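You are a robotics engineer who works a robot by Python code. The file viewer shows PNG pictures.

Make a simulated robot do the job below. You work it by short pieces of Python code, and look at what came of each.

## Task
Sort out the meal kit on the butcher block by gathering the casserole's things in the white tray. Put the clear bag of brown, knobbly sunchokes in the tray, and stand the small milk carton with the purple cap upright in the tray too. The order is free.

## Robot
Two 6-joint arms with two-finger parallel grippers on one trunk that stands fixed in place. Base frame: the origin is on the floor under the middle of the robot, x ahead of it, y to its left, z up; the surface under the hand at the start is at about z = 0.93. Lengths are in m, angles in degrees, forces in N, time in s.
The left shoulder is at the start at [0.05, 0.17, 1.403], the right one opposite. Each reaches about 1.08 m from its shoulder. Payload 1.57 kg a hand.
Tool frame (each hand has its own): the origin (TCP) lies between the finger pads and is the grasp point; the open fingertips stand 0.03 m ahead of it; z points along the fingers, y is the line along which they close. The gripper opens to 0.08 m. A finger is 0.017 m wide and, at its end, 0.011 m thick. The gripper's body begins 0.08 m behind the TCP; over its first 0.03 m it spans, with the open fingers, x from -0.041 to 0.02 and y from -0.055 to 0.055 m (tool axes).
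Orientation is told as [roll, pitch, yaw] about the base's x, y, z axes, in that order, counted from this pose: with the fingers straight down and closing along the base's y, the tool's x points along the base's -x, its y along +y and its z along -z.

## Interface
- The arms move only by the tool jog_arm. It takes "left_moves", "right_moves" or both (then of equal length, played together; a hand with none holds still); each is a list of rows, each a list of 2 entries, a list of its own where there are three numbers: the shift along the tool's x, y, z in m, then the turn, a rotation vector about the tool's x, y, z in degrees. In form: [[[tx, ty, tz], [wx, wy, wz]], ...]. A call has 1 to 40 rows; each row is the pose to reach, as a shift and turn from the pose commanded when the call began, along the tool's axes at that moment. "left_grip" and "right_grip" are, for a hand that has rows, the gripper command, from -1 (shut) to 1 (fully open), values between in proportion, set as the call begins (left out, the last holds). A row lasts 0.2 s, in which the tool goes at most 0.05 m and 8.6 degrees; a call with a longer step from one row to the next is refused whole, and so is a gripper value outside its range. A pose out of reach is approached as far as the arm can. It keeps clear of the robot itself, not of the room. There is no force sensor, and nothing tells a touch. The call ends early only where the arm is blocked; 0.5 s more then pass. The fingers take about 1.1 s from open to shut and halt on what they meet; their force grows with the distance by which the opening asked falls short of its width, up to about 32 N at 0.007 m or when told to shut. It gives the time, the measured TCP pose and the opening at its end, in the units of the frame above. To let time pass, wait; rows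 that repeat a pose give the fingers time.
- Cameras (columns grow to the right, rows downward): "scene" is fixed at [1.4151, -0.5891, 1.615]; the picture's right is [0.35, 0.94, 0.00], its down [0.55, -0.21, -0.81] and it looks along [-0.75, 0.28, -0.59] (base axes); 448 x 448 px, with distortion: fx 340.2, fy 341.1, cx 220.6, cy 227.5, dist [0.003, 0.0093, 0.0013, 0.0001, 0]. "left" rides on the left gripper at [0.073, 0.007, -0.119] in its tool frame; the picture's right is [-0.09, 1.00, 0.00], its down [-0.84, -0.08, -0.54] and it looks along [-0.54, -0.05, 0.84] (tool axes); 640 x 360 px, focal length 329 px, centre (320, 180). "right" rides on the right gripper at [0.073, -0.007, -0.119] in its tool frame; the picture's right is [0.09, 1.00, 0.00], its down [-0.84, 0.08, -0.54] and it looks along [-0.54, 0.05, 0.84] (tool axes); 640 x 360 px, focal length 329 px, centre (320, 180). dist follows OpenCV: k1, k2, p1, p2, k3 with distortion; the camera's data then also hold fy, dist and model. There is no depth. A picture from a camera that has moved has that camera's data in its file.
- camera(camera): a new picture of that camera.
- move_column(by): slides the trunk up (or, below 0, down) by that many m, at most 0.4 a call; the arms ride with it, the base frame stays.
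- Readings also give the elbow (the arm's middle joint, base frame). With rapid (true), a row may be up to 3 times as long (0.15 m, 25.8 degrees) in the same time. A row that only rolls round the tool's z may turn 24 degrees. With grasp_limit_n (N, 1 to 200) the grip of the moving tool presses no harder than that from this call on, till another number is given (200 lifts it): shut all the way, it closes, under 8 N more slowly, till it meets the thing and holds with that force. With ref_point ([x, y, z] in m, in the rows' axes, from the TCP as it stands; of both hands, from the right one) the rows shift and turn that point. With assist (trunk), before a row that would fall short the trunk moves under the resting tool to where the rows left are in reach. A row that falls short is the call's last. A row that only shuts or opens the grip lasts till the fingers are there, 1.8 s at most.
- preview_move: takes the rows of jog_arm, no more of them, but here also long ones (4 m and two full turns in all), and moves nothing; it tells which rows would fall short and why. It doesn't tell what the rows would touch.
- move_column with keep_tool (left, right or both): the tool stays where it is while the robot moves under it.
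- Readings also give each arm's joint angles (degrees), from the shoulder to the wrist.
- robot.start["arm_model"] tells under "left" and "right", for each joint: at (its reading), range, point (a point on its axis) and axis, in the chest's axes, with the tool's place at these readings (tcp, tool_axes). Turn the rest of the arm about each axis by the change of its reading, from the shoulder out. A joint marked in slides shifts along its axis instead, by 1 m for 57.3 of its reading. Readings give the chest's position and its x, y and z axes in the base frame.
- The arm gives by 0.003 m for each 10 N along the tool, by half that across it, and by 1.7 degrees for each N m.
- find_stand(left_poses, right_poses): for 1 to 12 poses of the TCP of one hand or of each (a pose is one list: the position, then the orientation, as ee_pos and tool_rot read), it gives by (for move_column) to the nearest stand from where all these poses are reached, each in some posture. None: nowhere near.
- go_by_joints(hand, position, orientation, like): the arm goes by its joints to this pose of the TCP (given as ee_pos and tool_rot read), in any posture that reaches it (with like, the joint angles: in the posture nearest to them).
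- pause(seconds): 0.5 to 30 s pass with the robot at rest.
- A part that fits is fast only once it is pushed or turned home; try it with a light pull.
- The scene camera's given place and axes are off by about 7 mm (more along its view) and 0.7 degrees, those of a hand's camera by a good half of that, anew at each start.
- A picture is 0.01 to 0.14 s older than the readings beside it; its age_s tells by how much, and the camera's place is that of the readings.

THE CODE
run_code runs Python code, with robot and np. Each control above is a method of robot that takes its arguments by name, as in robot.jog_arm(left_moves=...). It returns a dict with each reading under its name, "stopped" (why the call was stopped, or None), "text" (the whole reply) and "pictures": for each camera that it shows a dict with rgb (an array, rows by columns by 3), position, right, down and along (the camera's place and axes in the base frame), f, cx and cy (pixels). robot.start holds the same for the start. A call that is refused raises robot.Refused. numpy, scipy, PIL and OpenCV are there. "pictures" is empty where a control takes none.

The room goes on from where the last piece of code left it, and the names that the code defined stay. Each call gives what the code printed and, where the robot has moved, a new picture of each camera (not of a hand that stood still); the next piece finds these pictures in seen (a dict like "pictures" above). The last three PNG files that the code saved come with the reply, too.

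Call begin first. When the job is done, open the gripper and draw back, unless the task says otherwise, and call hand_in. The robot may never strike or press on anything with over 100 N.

Request:
begin()

```text
The code runs in /workdir/runs/start0.
t: 0.0
left_ee_pos: [0.7925, 0.1691, 1.1816]
left_tool_rot: [-0.1, -0.1, 0.0]
left_grip_width: 0.0803
left_joint angles: [0.0, 0.0, 9.0, 10.7, 0.0, -90.0, 0.0]
left_elbow: [0.6943, 0.171, 1.4035]
right_ee_pos: [0.4783, -0.5241, 1.1818]
right_tool_rot: [0.0, 0.0, -0.1]
right_grip_width: 0.08
right_joint angles: [39.6, 0.0, 4.4, 4.4, 0.0, -90.0, -39.6]
right_elbow: [0.3998, -0.46, 1.406]
trunk travel left (down, up): [-0.908, 0.062]
chest position: [0.0019, -0.001, 1.402]
chest axes: [[1.0, 0.0, -0.0005], [0.0, 1.0, 0.0005], [0.0005, -0.0005, 1.0]]
at 0 s; pictures: scene, right, left
```

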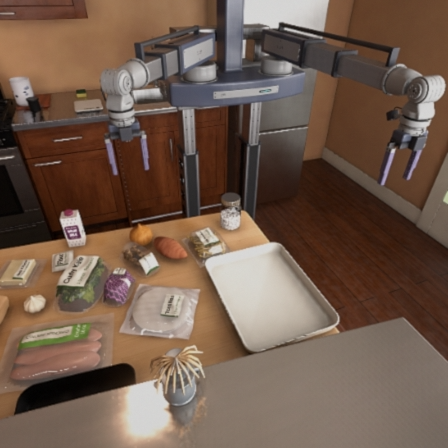

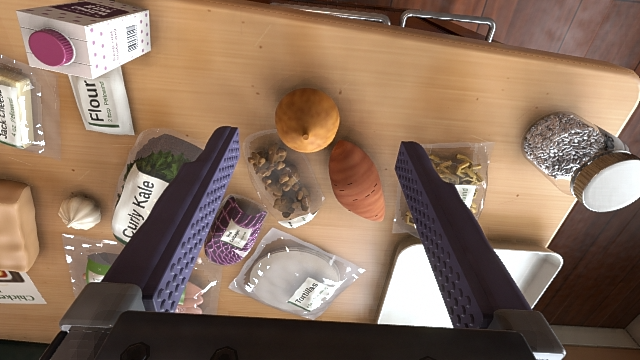

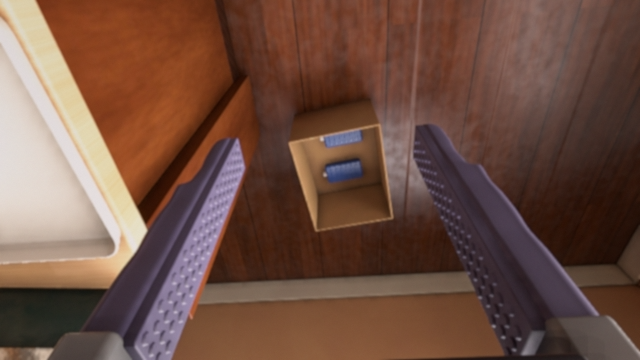

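```python
from PIL import Image
import cv2, json
s=robot.start
print(s.keys())
for k,v in s['pictures'].items():
    print(k,{a:b for a,b in v.items() if a!='rgb'})
print(s['arm_model'])
def up(p,name,box=None,k=3):
    im=Image.fromarray(np.asarray(p['rgb']).astype(np.uint8))
    if box: im=im.crop(box)
    im=im.resize((int(im.width*k),int(im.height*k)),Image.LANCZOS); im.save(name)
up(s['pictures']['scene'],'a.png',(0,170,360,448),4)
up(s['pictures']['right'],'b.png',None,2.5)
```

```text
dict_keys(['stopped', 'text', 't', 'left_ee_pos', 'left_tool_rot', 'left_grip_width', 'left_joint angles', 'left_elbow', 'right_ee_pos', 'right_tool_rot', 'right_grip_width', 'right_joint angles', 'right_elbow', 'trunk travel left (down, up)', 'chest position', 'chest axes', 'pictures', 'arm_model'])
scene {'position': array([ 1.4151, -0.5891,  1.615 ]), 'right': array([0.352, 0.936, 0.   ]), 'down': array([ 0.554 , -0.2083, -0.806 ]), 'along': array([-0.7544,  0.2837, -0.5919]), 'f': 340.2, 'cx': 220.6, 'cy': 227.5, 'fy': 341.1, 'dist': array([0.003 , 0.0093, 0.0013, 0.0001, 0.    ]), 'model': 'radial', 'age_s': 0.08}
right {'position': array([ 0.4032, -0.5302,  1.3004]), 'right': array([-0.0921,  0.9958,  0.0016]), 'down': array([0.8371, 0.0766, 0.5417]), 'along': array([ 0.5392,  0.0512, -0.8406]), 'f': 329.1, 'cx': 320.0, 'cy': 180.0, 'age_s': 0.096}
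left {'position': array([0.7207, 0.1779, 1.3004]), 'right': array([ 0.0927,  0.9957, -0.001 ]), 'down': array([ 0.8379, -0.0774,  0.5403]), 'along': array([ 0.5379, -0.051 , -0.8415]), 'f': 329.1, 'cx': 320.0, 'cy': 180.0, 'age_s': 0.066}
{'left': {'at': [0.0, 0.0, 8.96, 10.66, 0.0, -90.01, 0.0], 'range': [[-107.0, 107.0], [0.0, 0.0], [0.0, 14.0], [0.0, 14.0], [-164.0, 164.0], [-115.0, 115.0], [-172.0, 172.0]], 'point': [[0.0493, 0.1706, -0.1094], [0.0493, 0.1707, 0.0006], [0.4857, 0.1707, 0.0009], [0.6918, 0.1707, 0.001], [0.6918, 0.1707, 0.001], [0.7918, 0.1707, 0.001], [0.7919, 0.1707, -0.064]], 'axis': [[-0.0005, 0.0005, 1.0], [0.0, 0.0, 0.0], [1.0, 0.0, 0.0005], [1.0, 0.0, 0.0005], [-1.0, 0.0, -0.0005], [0.0, -1.0, 0.0004], [-0.0004, 0.0004, 1.0]], 'slides': [False, False, True, True, False, False, False], 'tcp': [0.7919, 0.1706, -0.219], 'tool_axes': [[-1.0, 0.0, -0.0004], [0.0, 1.0, -0.0004], [0.0004, -0.0004, -1.0]]}, 'right': {'at': [39.64, 0.0, 4.41, 4.41, 0.0, -90.0, -39.64], 'range': [[-107.0, 107.0], [0.0, 0.0], [0.0, 14.0], [0.0, 14.0], [-164.0, 164.0], [-115.0, 115.0], [-172.0, 172.0]], 'point': [[0.0493, -0.1694, -0.1092], [0.0493, -0.1693, 0.0008], [0.3242, -0.3971, 0.001], [0.3989, -0.459, 0.0011], [0.3989, -0.459, 0.0011], [0.4759, -0.5228, 0.0012], [0.4759, -0.5228, -0.0638]], 'axis': [[0.0005, -0.0005, -1.0], [0.0, 0.0, 0.0], [0.77, -0.638, 0.0007], [0.77, -0.638, 0.0007], [0.77, -0.638, 0.0007], [-0.638, -0.77, 0.0001], [0.0005, -0.0005, -1.0]], 'slides': [False, False, True, True, False, False, False], 'tcp': [0.476, -0.5229, -0.2188], 'tool_axes': [[-1.0, 0.0, -0.0005], [0.0, 1.0, -0.0005], [0.0005, -0.0005, -1.0]]}}
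at 0 s; pictures: a.png, b.png
```

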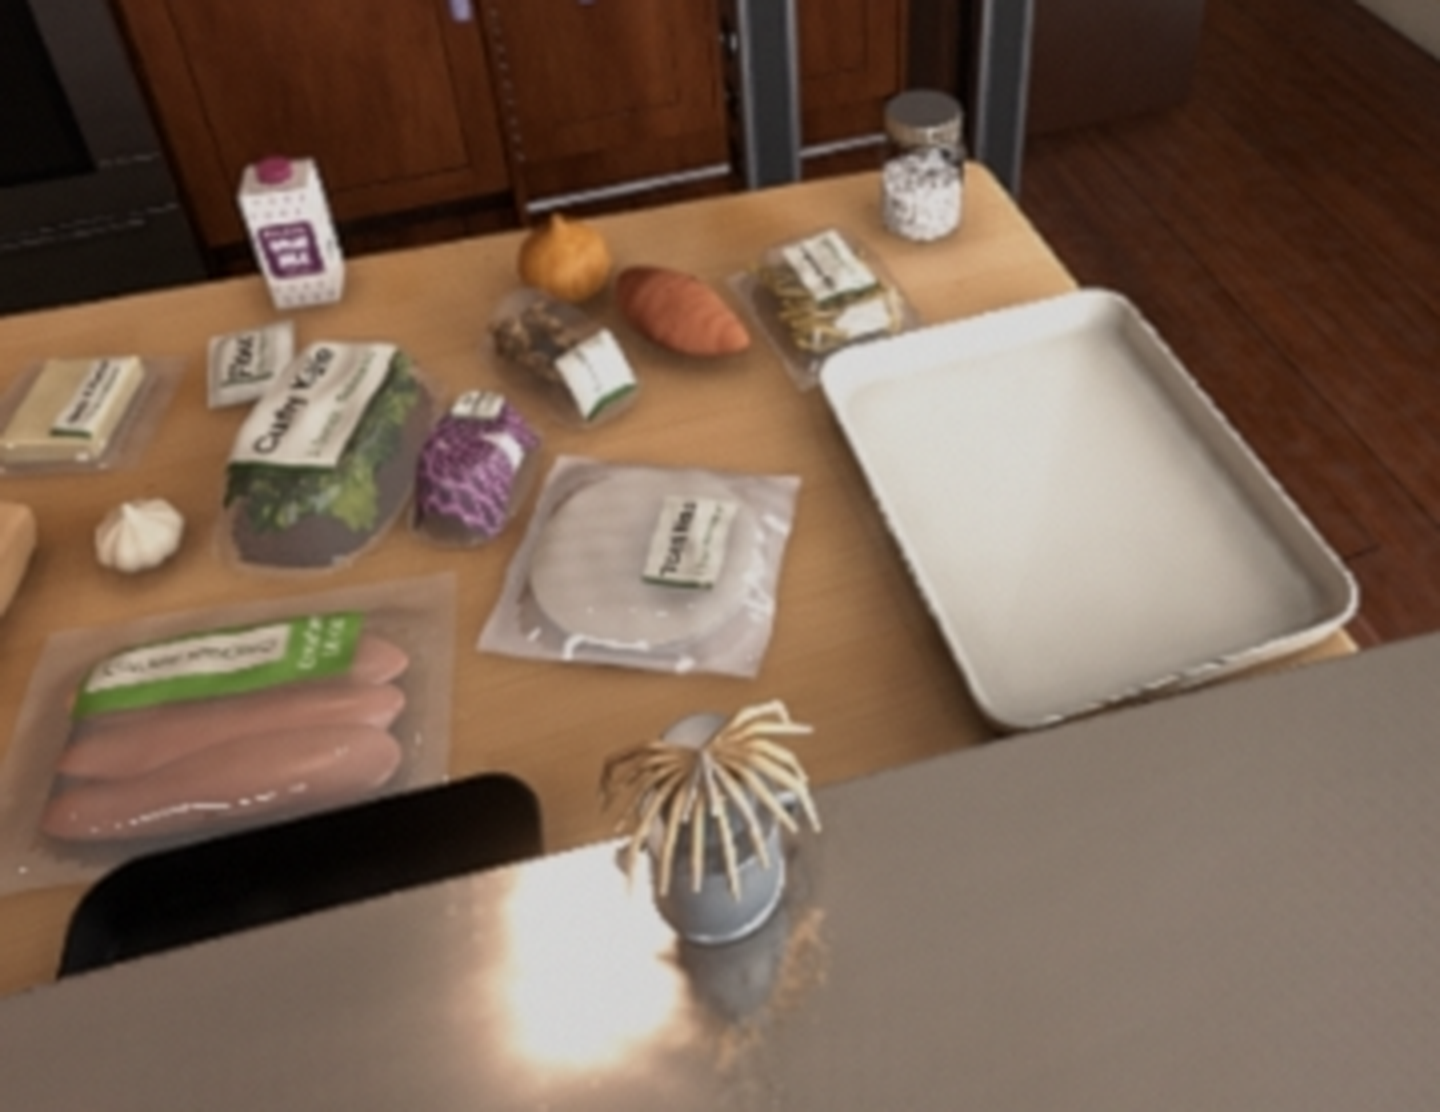

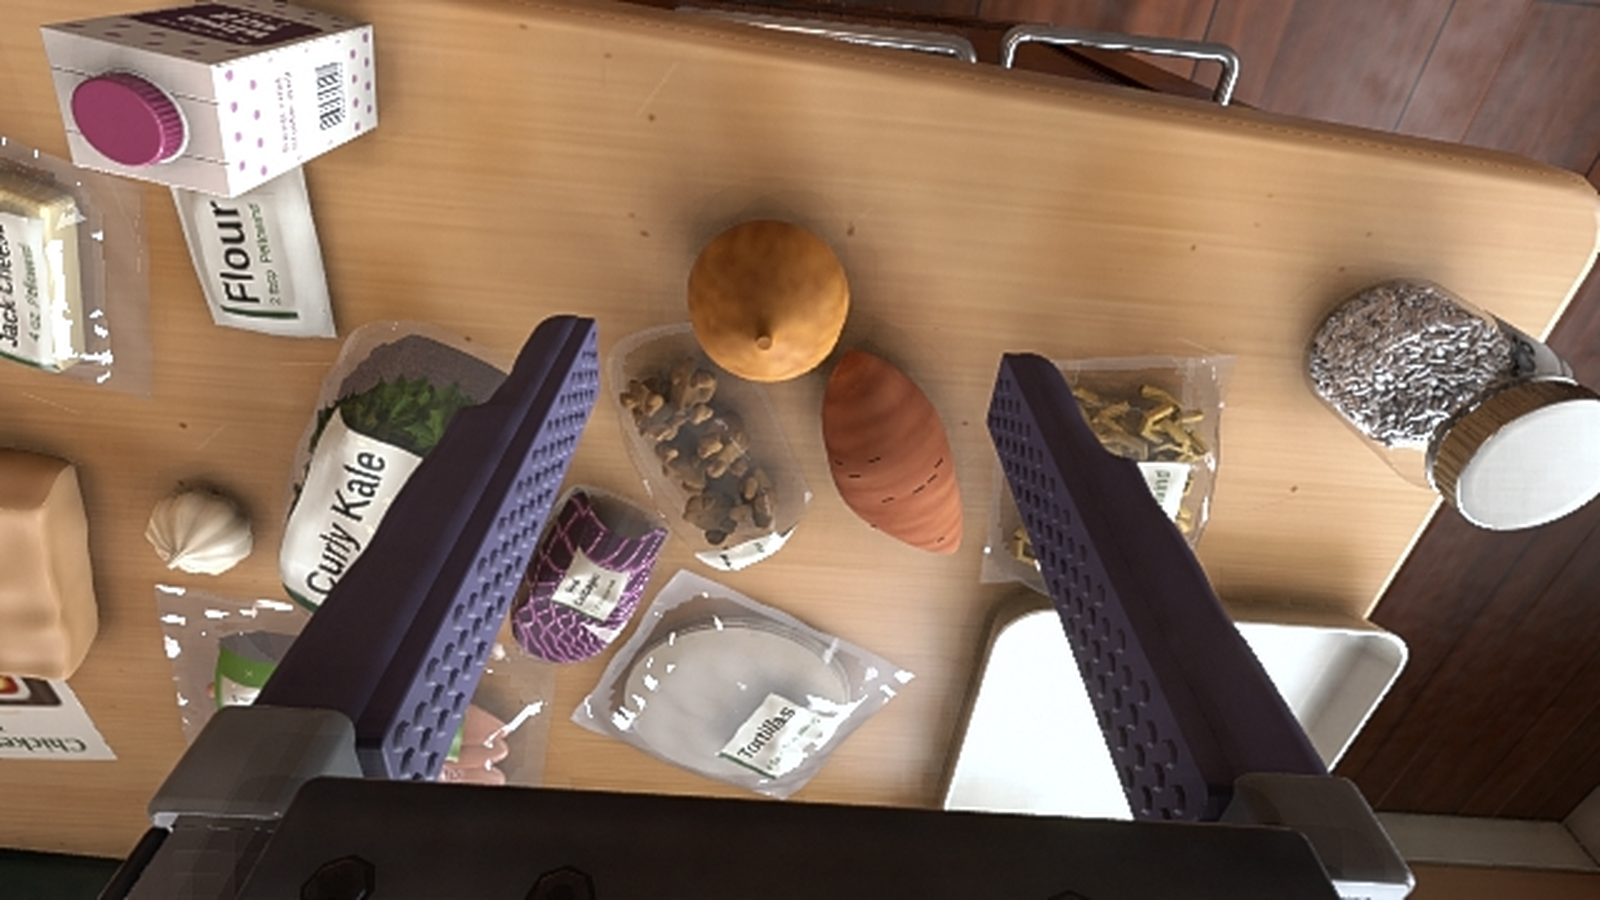

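```python
from scipy.spatial.transform import Rotation as Rot
def ray(p,u,v):
    if 'dist' in p:
        K=np.array([[p['f'],0,p['cx']],[0,p['fy'],p['cy']],[0,0,1]])
        x,y=cv2.undistortPoints(np.array([[[u,v]]],float),K,np.array(p['dist']))[0,0]
    else: x,y=(u-p['cx'])/p['f'],(v-p['cy'])/p['f']
    d=np.array(p['along'])+x*np.array(p['right'])+y*np.array(p['down'])
    return np.array(p['position']),d/np.linalg.norm(d)
def onz(p,u,v,z):
    o,d=ray(p,u,v); return o+d*(z-o[2])/d[2]
def tri(*obs):
    A=np.zeros((3,3));b=np.zeros(3);R=[]
    for p,u,v in obs:
        o,d=ray(p,u,v);M=np.eye(3)-np.outer(d,d);A+=M;b+=M@o;R.append((o,M))
    X=np.linalg.solve(A,b)
    return X.round(4),[round(float(np.linalg.norm(M@(X-o))),4) for o,M in R]
def proj(p,X):
    d=np.array(X)-p['position'];z=d@p['along']
    return np.array([p['cx']+p['f']*(d@p['right'])/z,p['cy']+p.get('fy',p['f'])*(d@p['down'])/z])
S0=s['pictures']['scene'];R0=s['pictures']['right'];L0=s['pictures']['left']
def sa(x,y): return (S0,x/4,170+y/4)
def rb(x,y): return (R0,x/2.5,y/2.5)
print('cap',tri(sa(274,166),rb(118,120)))
print('onion tip',tri(sa(558,216),rb(765,343)))
print('garlic',tri(sa(130,505),rb(160,555)))
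print('tort corner',tri(sa(560,457),rb(682,570)))
print('tort corner',tri(sa(801,478),rb(914,676)))
print('tort corner',tri(sa(478,650),rb(571,718)))
print('flour',tri(sa(209,408),rb(216,323)))
print('jar',tri(sa(923,108),rb(1540,465)))
for n,q in dict(t1=(820,365),t2=(1105,290),t3=(1358,600),t4=(1005,728)).items(): print(n,onz(*sa(*q),0.96))
for n,q in dict(bagA=(650,330),bagB=(760,560),cart1=(378,128),cart2=(372,24),onion=(768,300),pot1=(850,350),pot2=(955,552),edge=(1590,180),edge2=(1370,615)).items(): print(n,onz(*rb(*q),0.93))
```

```text
cap (array([ 0.4678, -0.7154,  1.0558]), [0.0005, 0.0005])
onion tip (array([ 0.5414, -0.5274,  1.0109]), [0.0032, 0.0032])
garlic (array([ 0.703 , -0.8248,  0.9766]), [0.0033, 0.0033])
tort corner (array([ 0.7219, -0.5659,  0.9405]), [0.0023, 0.0023])
tort corner (array([ 0.7984, -0.4179,  0.9396]), [0.0025, 0.0025])
tort corner (array([ 0.8594, -0.6378,  0.9383]), [0.0019, 0.0019])
flour (array([ 0.5873, -0.7883,  0.9419]), [0.0004, 0.0004])
jar (array([ 0.5496, -0.2315,  1.0446]), [0.0042, 0.0042])
t1 [ 0.71706011 -0.37435757  0.96      ]
t2 [ 0.71291163 -0.14259979  0.96      ]
t3 [ 1.02548225 -0.14112113  0.96      ]
t4 [ 1.02974422 -0.37309518  0.96      ]
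bagA [ 0.57791022 -0.58718417  0.93      ]
bagB [ 0.71928423 -0.52391877  0.93      ]
cart1 [ 0.49420603 -0.70232899  0.93      ]
cart2 [ 0.45393789 -0.69741591  0.93      ]
onion [ 0.55703648 -0.53078983  0.93      ]
pot1 [ 0.57969002 -0.48834906  0.93      ]
pot2 [ 0.70292859 -0.41124443  0.93      ]
edge [ 0.46733199 -0.17240666  0.93      ]
edge2 [ 0.72921205 -0.14682814  0.93      ]
at 0 s; pictures: none, as the robot has not moved
```

```python
Rz0=np.diag([-1.,1,-1])
def Rm(rpy): return Rot.from_euler('xyz',rpy,degrees=True).as_matrix()@Rz0
def rpy_of(R): return Rot.from_matrix(R@Rz0).as_euler('xyz',degrees=True)
last=s
def state(r,h='right'):
    return np.array(r[h+'_ee_pos']),Rm(r[h+'_tool_rot'])
def rows_to(p0,Ra,p1,Rb,step=0.03,astep=6,nmin=1):
    dp=Ra.T@(np.array(p1)-p0); w=Rot.from_matrix(Ra.T@Rb).as_rotvec(degrees=True)
    n=int(max(nmin,np.ceil(np.linalg.norm(dp)/step),np.ceil(np.linalg.norm(w)/astep)))
    return [[(dp*i/n).tolist(),(w*i/n).tolist()] for i in range(1,n+1)]
p0,Ra=state(s)
for tgt in ([0.48,-0.52,1.0],[0.48,-0.52,1.23],[0.85,-0.26,1.18],[0.6,-0.55,1.18]):
    r=robot.preview_move(right_moves=rows_to(p0,Ra,tgt,Ra)); print(tgt,r['text'])
print(robot.find_stand(right_poses=[[0.63,-0.55,0.96,0,0,20]])['text'])
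```

```text
[0.48, -0.52, 1.0] right hand would fall short: row 1, 2, 3, 4, 5, 6, 7 (row 1: the arm can't take that pose from this posture; short by 0.026 m and 0.0 degrees; no clear posture reaches the last pose from here; with assist the robot looks for a place from which the rows are in reach)
[0.48, -0.52, 1.23] right hand would fall short: row 1, 2 (row 1: the arm can't take that pose from this posture; short by 0.025 m and 0.0 degrees; no clear posture reaches the last pose from here; with assist the robot looks for a place from which the rows are in reach)
[0.85, -0.26, 1.18] every row is in reach
[0.6, -0.55, 1.18] right hand would fall short: row 5 (row 5: the arm can't take that pose from this posture; short by 0.013 m and 0.0 degrees; no clear posture reaches the last pose from here; with assist the robot looks for a place from which the rows are in reach)
by: None
at 0 s; pictures: scene
```

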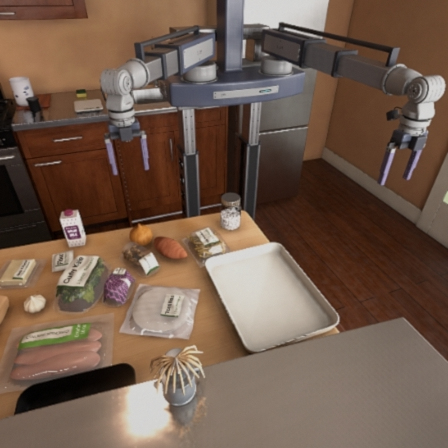

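```python
z=p0[2]
for tgt in ([0.6,-0.55,z],[0.63,-0.55,z],[0.55,-0.55,z],[0.7,-0.55,z],[0.47,-0.72,z],[0.6,-0.45,z]):
    r=robot.preview_move(right_moves=rows_to(p0,Ra,tgt,Ra)); print(tgt,r['text'])
for P in ([0.63,-0.55,0.96,0,0,0],[0.63,-0.55,1.18,0,0,0],[0.63,-0.55,1.0,0,0,20],[0.47,-0.72,1.0,0,0,0],[0.85,-0.26,1.0,0,0,0],[0.4783,-0.5241,1.0,0,0,0]):
    print(P,robot.find_stand(right_poses=[P])['text'])
```

```text
[0.6, -0.55, np.float64(1.1818)] every row is in reach
[0.63, -0.55, np.float64(1.1818)] every row is in reach
[0.55, -0.55, np.float64(1.1818)] every row is in reach
[0.7, -0.55, np.float64(1.1818)] every row is in reach
[0.47, -0.72, np.float64(1.1818)] every row is in reach
[0.6, -0.45, np.float64(1.1818)] every row is in reach
[0.63, -0.55, 0.96, 0, 0, 0] by: None
[0.63, -0.55, 1.18, 0, 0, 0] by: None
[0.63, -0.55, 1.0, 0, 0, 20] by: None
[0.47, -0.72, 1.0, 0, 0, 0] by: None
[0.85, -0.26, 1.0, 0, 0, 0] by: None
[0.4783, -0.5241, 1.0, 0, 0, 0] by: None
at 0 s; pictures: scene
```

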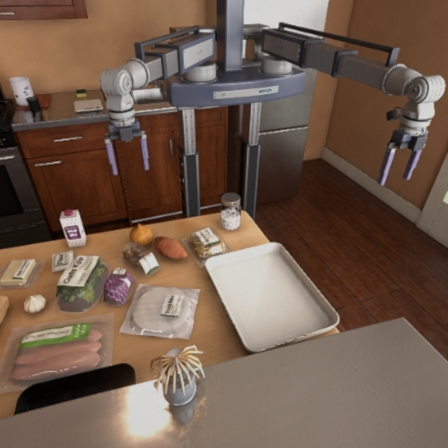

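```python
LW=0.22
cur={'r':s}
def upd(r):
    cur['r']=r
    print('t',r['t'],'pos',r['right_ee_pos'],'rot',r['right_tool_rot'],'w',r['right_grip_width'],'stopped',r['stopped'],'J',r['right_joint angles'])
    return r
def plan(xy,rpy,step=0.03,astep=6,nmin=1):
    # TCP to xy with orientation rpy; wrist centre keeps its height
    p0,Ra=state(cur['r']); Rb=Rm(rpy)
    W0=p0-LW*Ra[:,2]
    W1=np.array([xy[0]-LW*Rb[0,2],xy[1]-LW*Rb[1,2],W0[2]])
    w=Rot.from_matrix(Ra.T@Rb).as_rotvec()
    p1=W1+LW*Rb[:,2]
    n=int(max(nmin,np.ceil(np.linalg.norm(p1-p0)/step),np.ceil(np.degrees(np.linalg.norm(w))/astep)))
    rows=[]
    for i in range(1,n+1):
        f=i/n
        Ri=Ra@Rot.from_rotvec(w*f).as_matrix()
        pi=W0+(W1-W0)*f+LW*Ri[:,2]
        rows.append([(Ra.T@(pi-p0)).tolist(),np.degrees(w*f).tolist()])
    return rows
def go(xy,rpy,step=0.03,astep=6,nmin=1,**k):
    rows=plan(xy,rpy,step,astep,nmin)
    return upd(robot.jog_arm(right_moves=rows,**k))
def col(by): return upd(robot.move_column(by=by))
def cam(n='right'): return robot.camera(camera=n)['pictures'][n]
go([0.56,-0.58],[0,0,20]); V1=cam()
go([0.66,-0.55],[0,20,20]); V2=cam()
up(V1,'a.png',None,2.5);up(V2,'b.png',None,2.5)
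print(V1['position'],V2['position'],V2['along'])
```

```text
t 1.2 pos [0.5601, -0.5791, 1.1813] rot [0.2, 0.2, 20.0] w 0.08 stopped None J [38.8, 0.0, 7.3, 7.3, 0.0, -90.3, -58.8]
t 2.7 pos [0.6606, -0.5508, 1.1948] rot [-0.4, 20.1, 19.9] w 0.08 stopped None J [27.5, 0.0, 10.5, 10.5, -15.3, -103.1, -49.2]
[ 0.4943 -0.613   1.3009] [ 0.6366 -0.5657  1.3308] [ 0.1884  0.1173 -0.975 ]
at 3 s; pictures: scene, right, a.png, b.png
```

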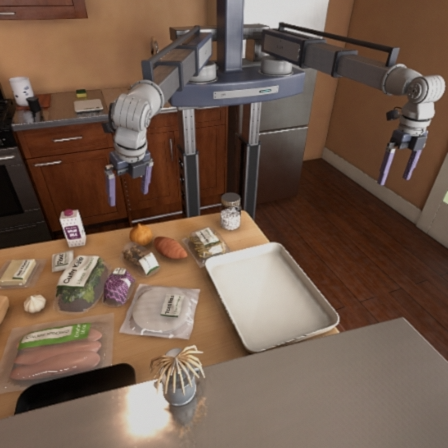

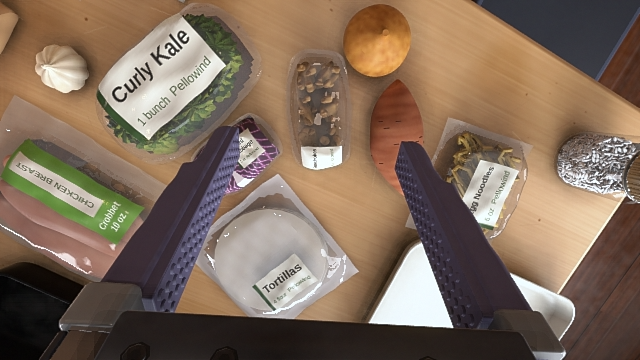

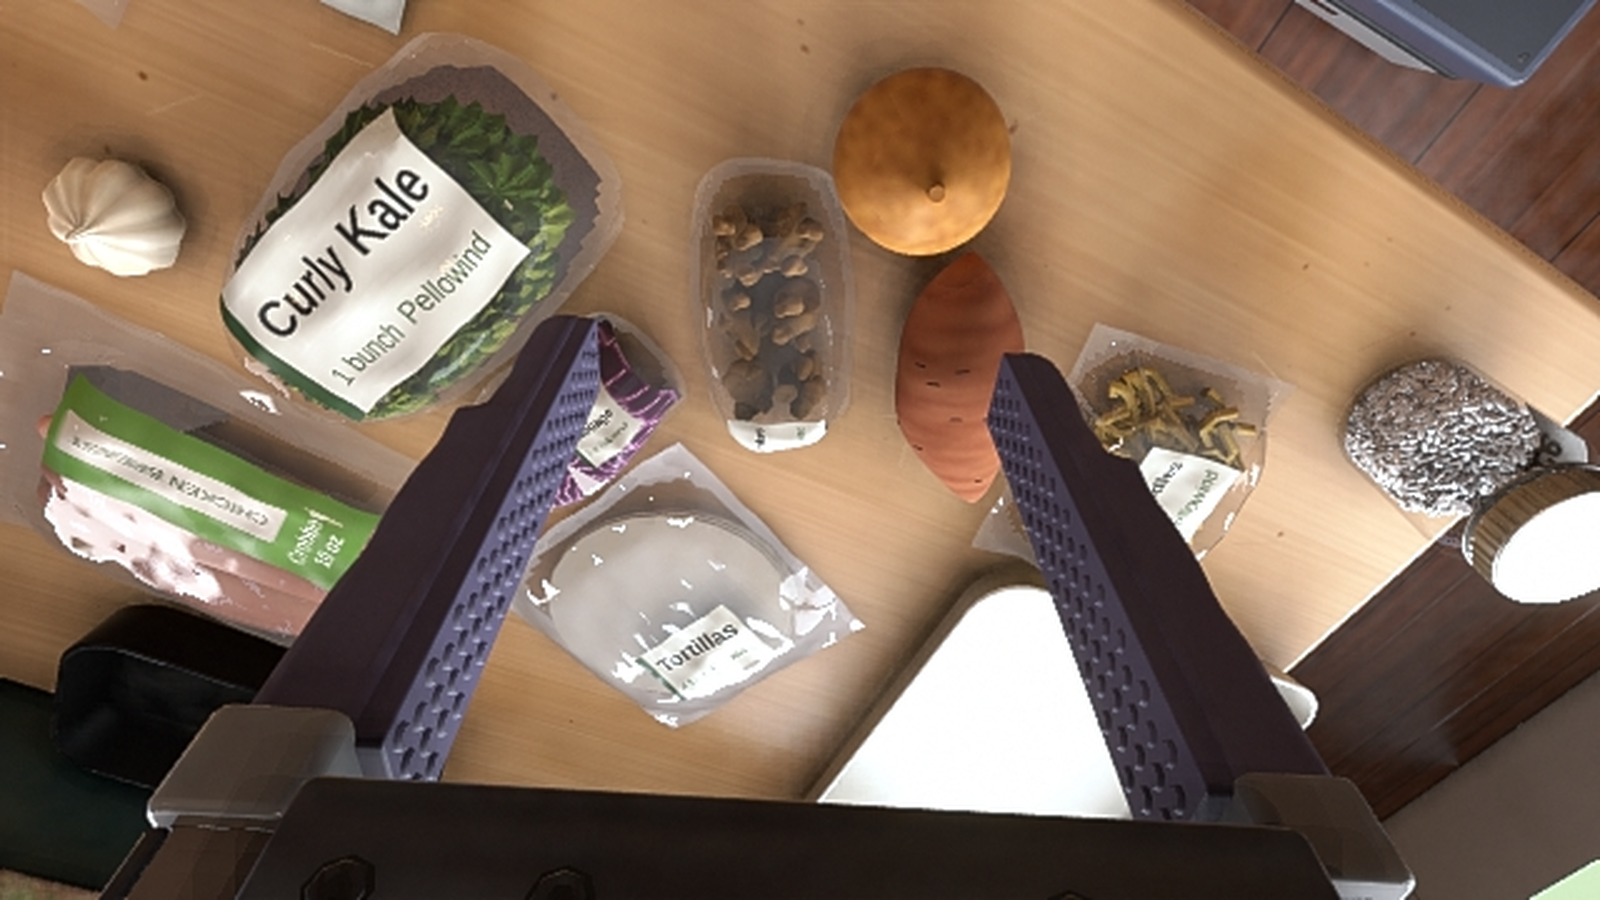

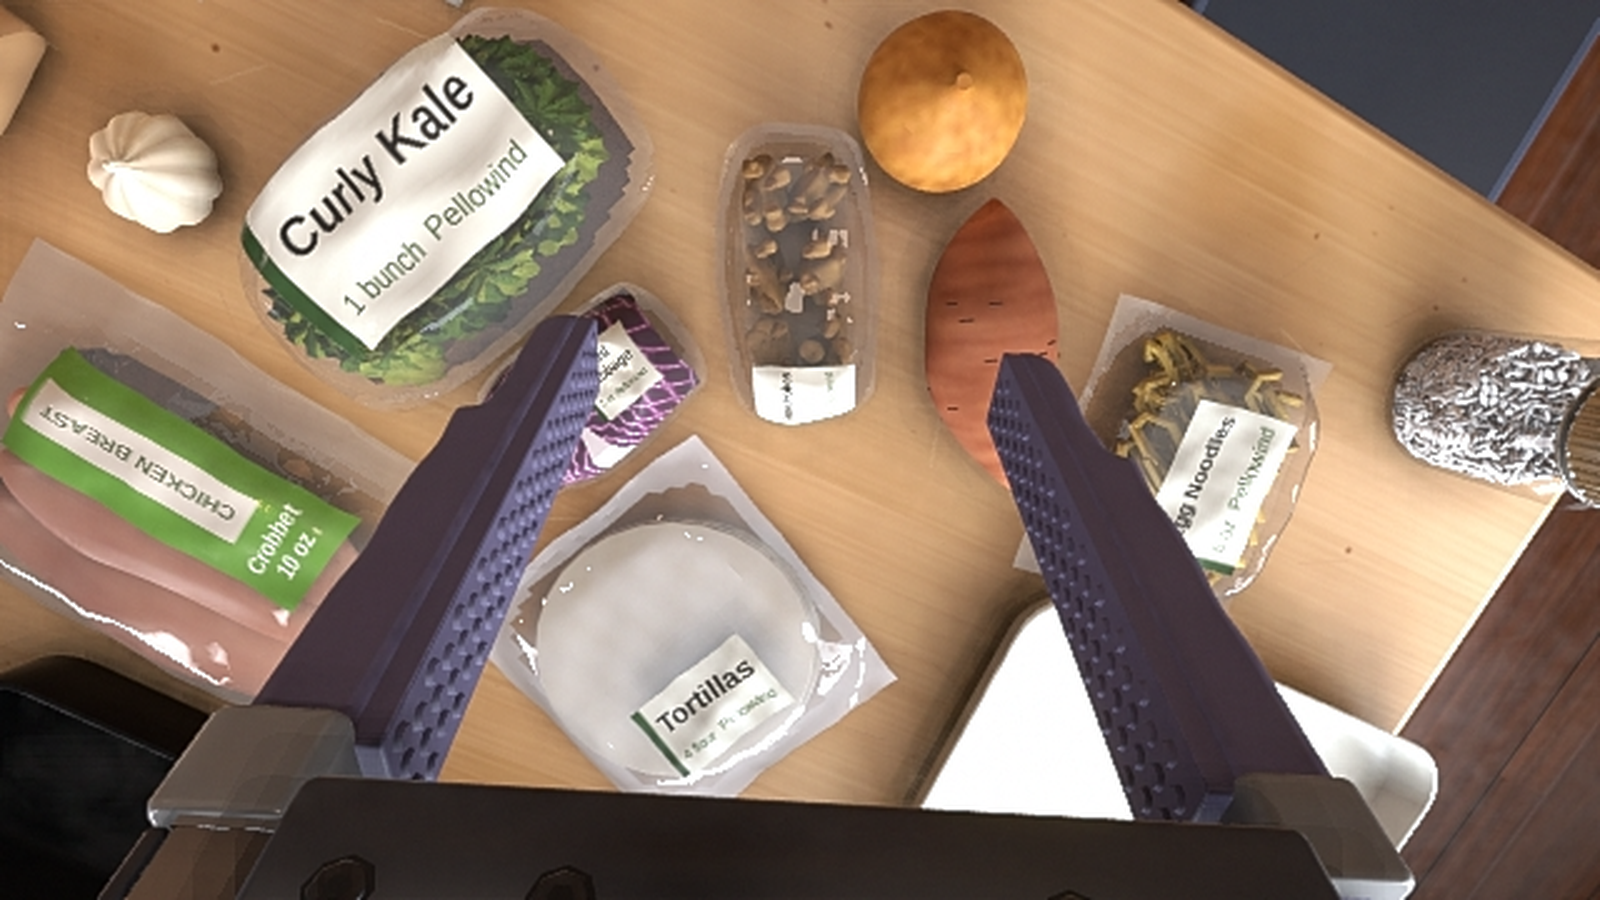

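```python
def ortho(p,x0,x1,y0,y1,z,name=None,k=4000,grid=0.02):
    xs=np.arange(x0,x1,1/k);ys=np.arange(y0,y1,1/k)
    Y,X=np.meshgrid(ys,xs)
    D=np.stack([X,Y,np.full_like(X,z)],-1)-p['position']
    zz=D@p['along']
    u=p['cx']+p['f']*(D@p['right'])/zz; v=p['cy']+p.get('fy',p['f'])*(D@p['down'])/zz
    im=cv2.remap(np.asarray(p['rgb']).astype(np.uint8),u.astype(np.float32),v.astype(np.float32),cv2.INTER_CUBIC)
    ov=im.copy()
    for x in np.arange(np.ceil(x0/grid)*grid,x1,grid):
        r=int((x-x0)*k);cv2.line(ov,(0,r),(im.shape[1],r),(0,255,255),1)
    for y in np.arange(np.ceil(y0/grid)*grid,y1,grid):
        c=int((y-y0)*k);cv2.line(ov,(c,0),(c,im.shape[0]),(0,255,255),1)
    im=cv2.addWeighted(im,0.7,ov,0.3,0)
    for x in np.arange(np.ceil(x0/grid)*grid,x1,grid): cv2.putText(im,'%.2f'%x,(2,int((x-x0)*k)-2),0,0.45,(0,0,255),1)
    for y in np.arange(np.ceil(y0/grid)*grid,y1,grid): cv2.putText(im,'%.2f'%y,(int((y-y0)*k)+2,12),0,0.45,(0,0,255),1)
    if name: Image.fromarray(im).save(name)
    return im
def v(p,x,y): return (p,x/2.5,y/2.5)
print('tort',tri(v(V1,679,443),v(V2,696,435),rb(682,570)))
print('tort2',tri(v(V1,865,626),v(V2,897,678),rb(914,676)))
print('noodle',tri(v(V1,1096,323),v(V2,1120,294)))
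print('chick',tri(v(V1,14,270),v(V2,37,238),rb(158,586)))
print('spot',tri(v(V1,143,76),v(V2,216,48),rb(184,426)))
print('onion',tri(v(V1,936,192),v(V2,964,81),rb(765,343)))
print('label L',tri(v(V1,727,422),v(V2,752,366)))
print('label R',tri(v(V1,826,422),v(V2,856,366)))
print('pot tip',tri(v(V1,970,251),v(V2,995,198)))
ortho(V2,0.5,0.76,-0.70,-0.40,0.945,'a.png');ortho(V1,0.5,0.76,-0.70,-0.40,0.945,'b.png');
```

```text
tort (array([ 0.7284, -0.5689,  0.9334]), [0.0014, 0.0014, 0.0002])
tort2 (array([ 0.8045, -0.419 ,  0.9336]), [0.0008, 0.0005, 0.0004])
noodle (array([ 0.5796, -0.4106,  0.9318]), [0.0005, 0.0005])
chick (array([ 0.7701, -0.88  ,  0.9322]), [0.0023, 0.0018, 0.0006])
spot (array([ 0.6573, -0.8331,  0.9274]), [0.0018, 0.0018, 0.0002])
onion (array([ 0.5462, -0.5308,  1.0001]), [0.0011, 0.0009, 0.0003])
label L (array([ 0.6802, -0.5586,  0.9783]), [0.0011, 0.0011])
label R (array([ 0.6614, -0.5178,  0.9779]), [0.0009, 0.0009])
pot tip (array([ 0.5701, -0.4913,  0.9523]), [0.0014, 0.0014])
at 3 s; pictures: a.png, b.png
```

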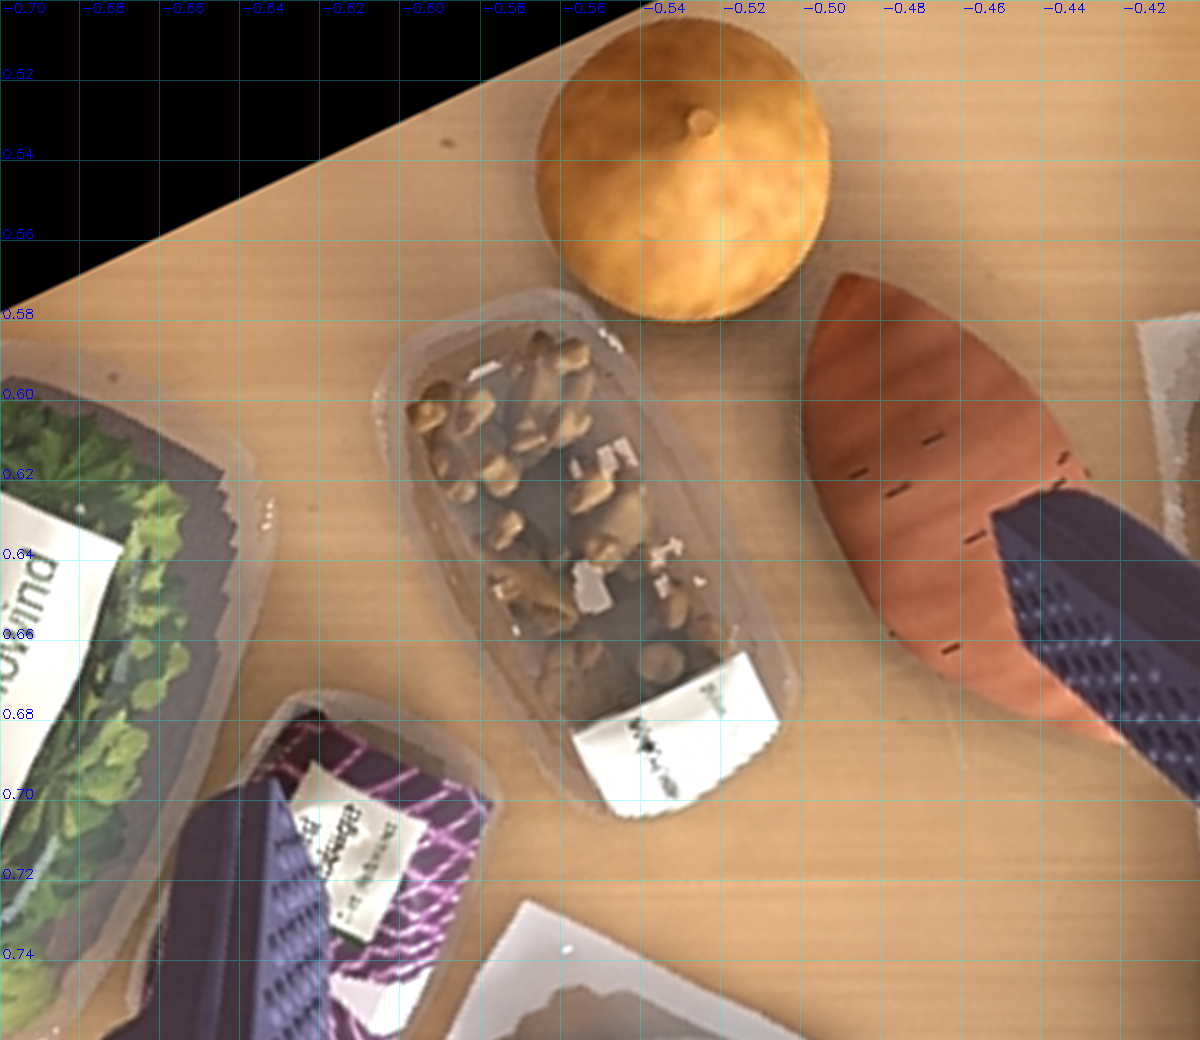

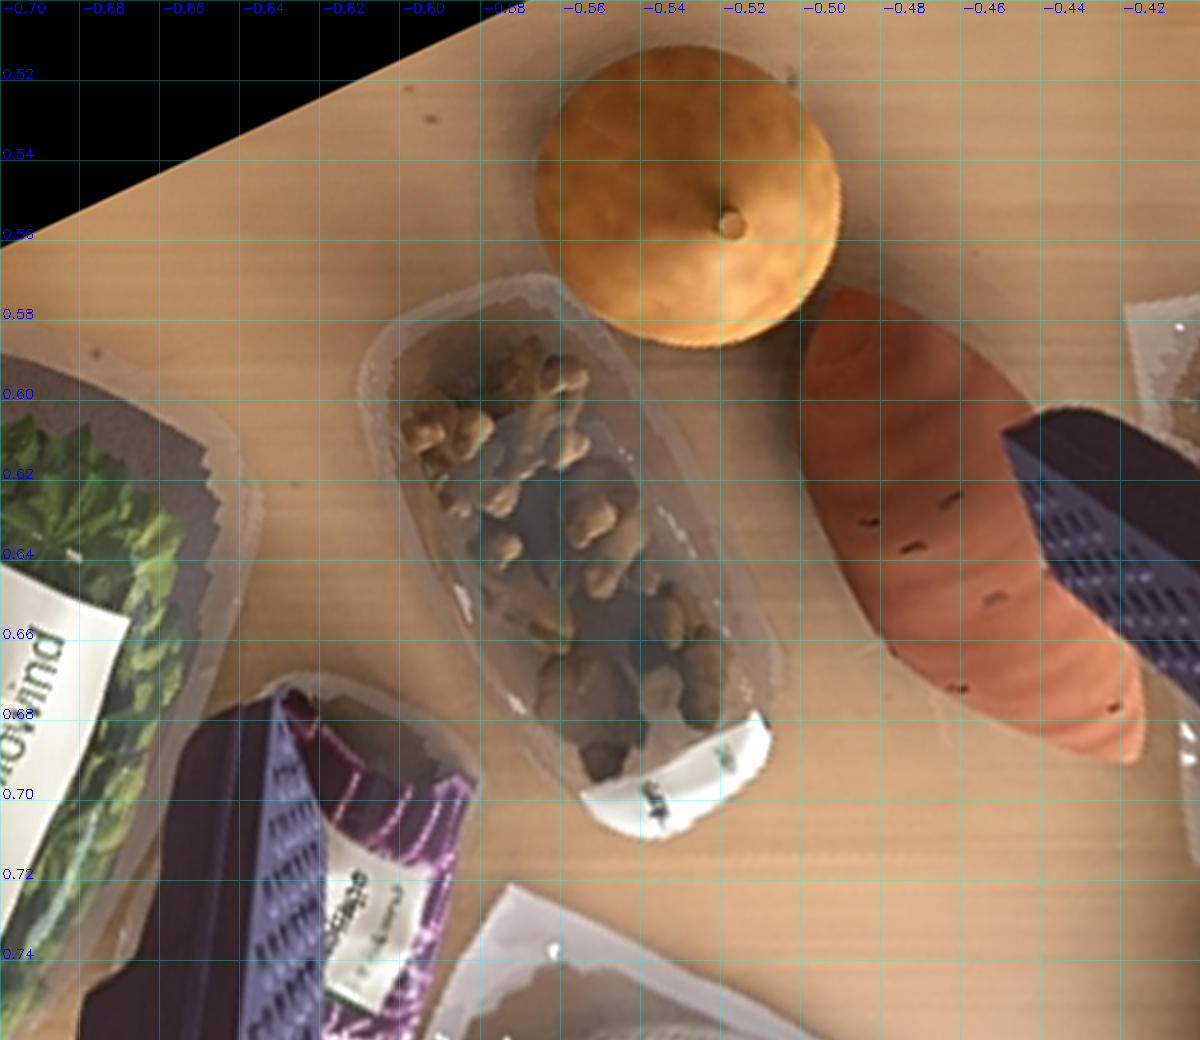

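```python
views=[]
def snap():
    r=robot.camera(camera='right');p=r['pictures']['right']
    p=dict(p);p['tcp'],p['R']=state(cur['r']);views.append(p);return p
snap()
go([0.66,-0.60],[0,15,65]);A=snap()
go([0.62,-0.66],[0,20,-30]);B=snap()
go([0.53,-0.72],[0,20,0]);C=snap()
up(A,'a.png',None,2.5);up(B,'b.png',None,2.5);up(C,'c.png',None,2.5)
```

```text
t 5.2 pos [0.6587, -0.599, 1.1885] rot [0.3, 14.7, 65.0] w 0.08 stopped None J [30.9, 0.0, 9.6, 9.6, -14.7, -88.6, -95.7]
t 9.1 pos [0.6189, -0.6604, 1.1939] rot [0.3, 19.7, -29.9] w 0.08 stopped None J [39.8, 0.0, 12.1, 12.1, -3.3, -109.4, -10.5]
t 10.8 pos [0.5299, -0.7201, 1.195] rot [0.0, 20.3, 0.1] w 0.08 stopped None J [44.7, 0.0, 10.9, 10.9, -14.6, -104.0, -46.5]
at 11 s; pictures: scene, right, a.png, b.png, c.png
```

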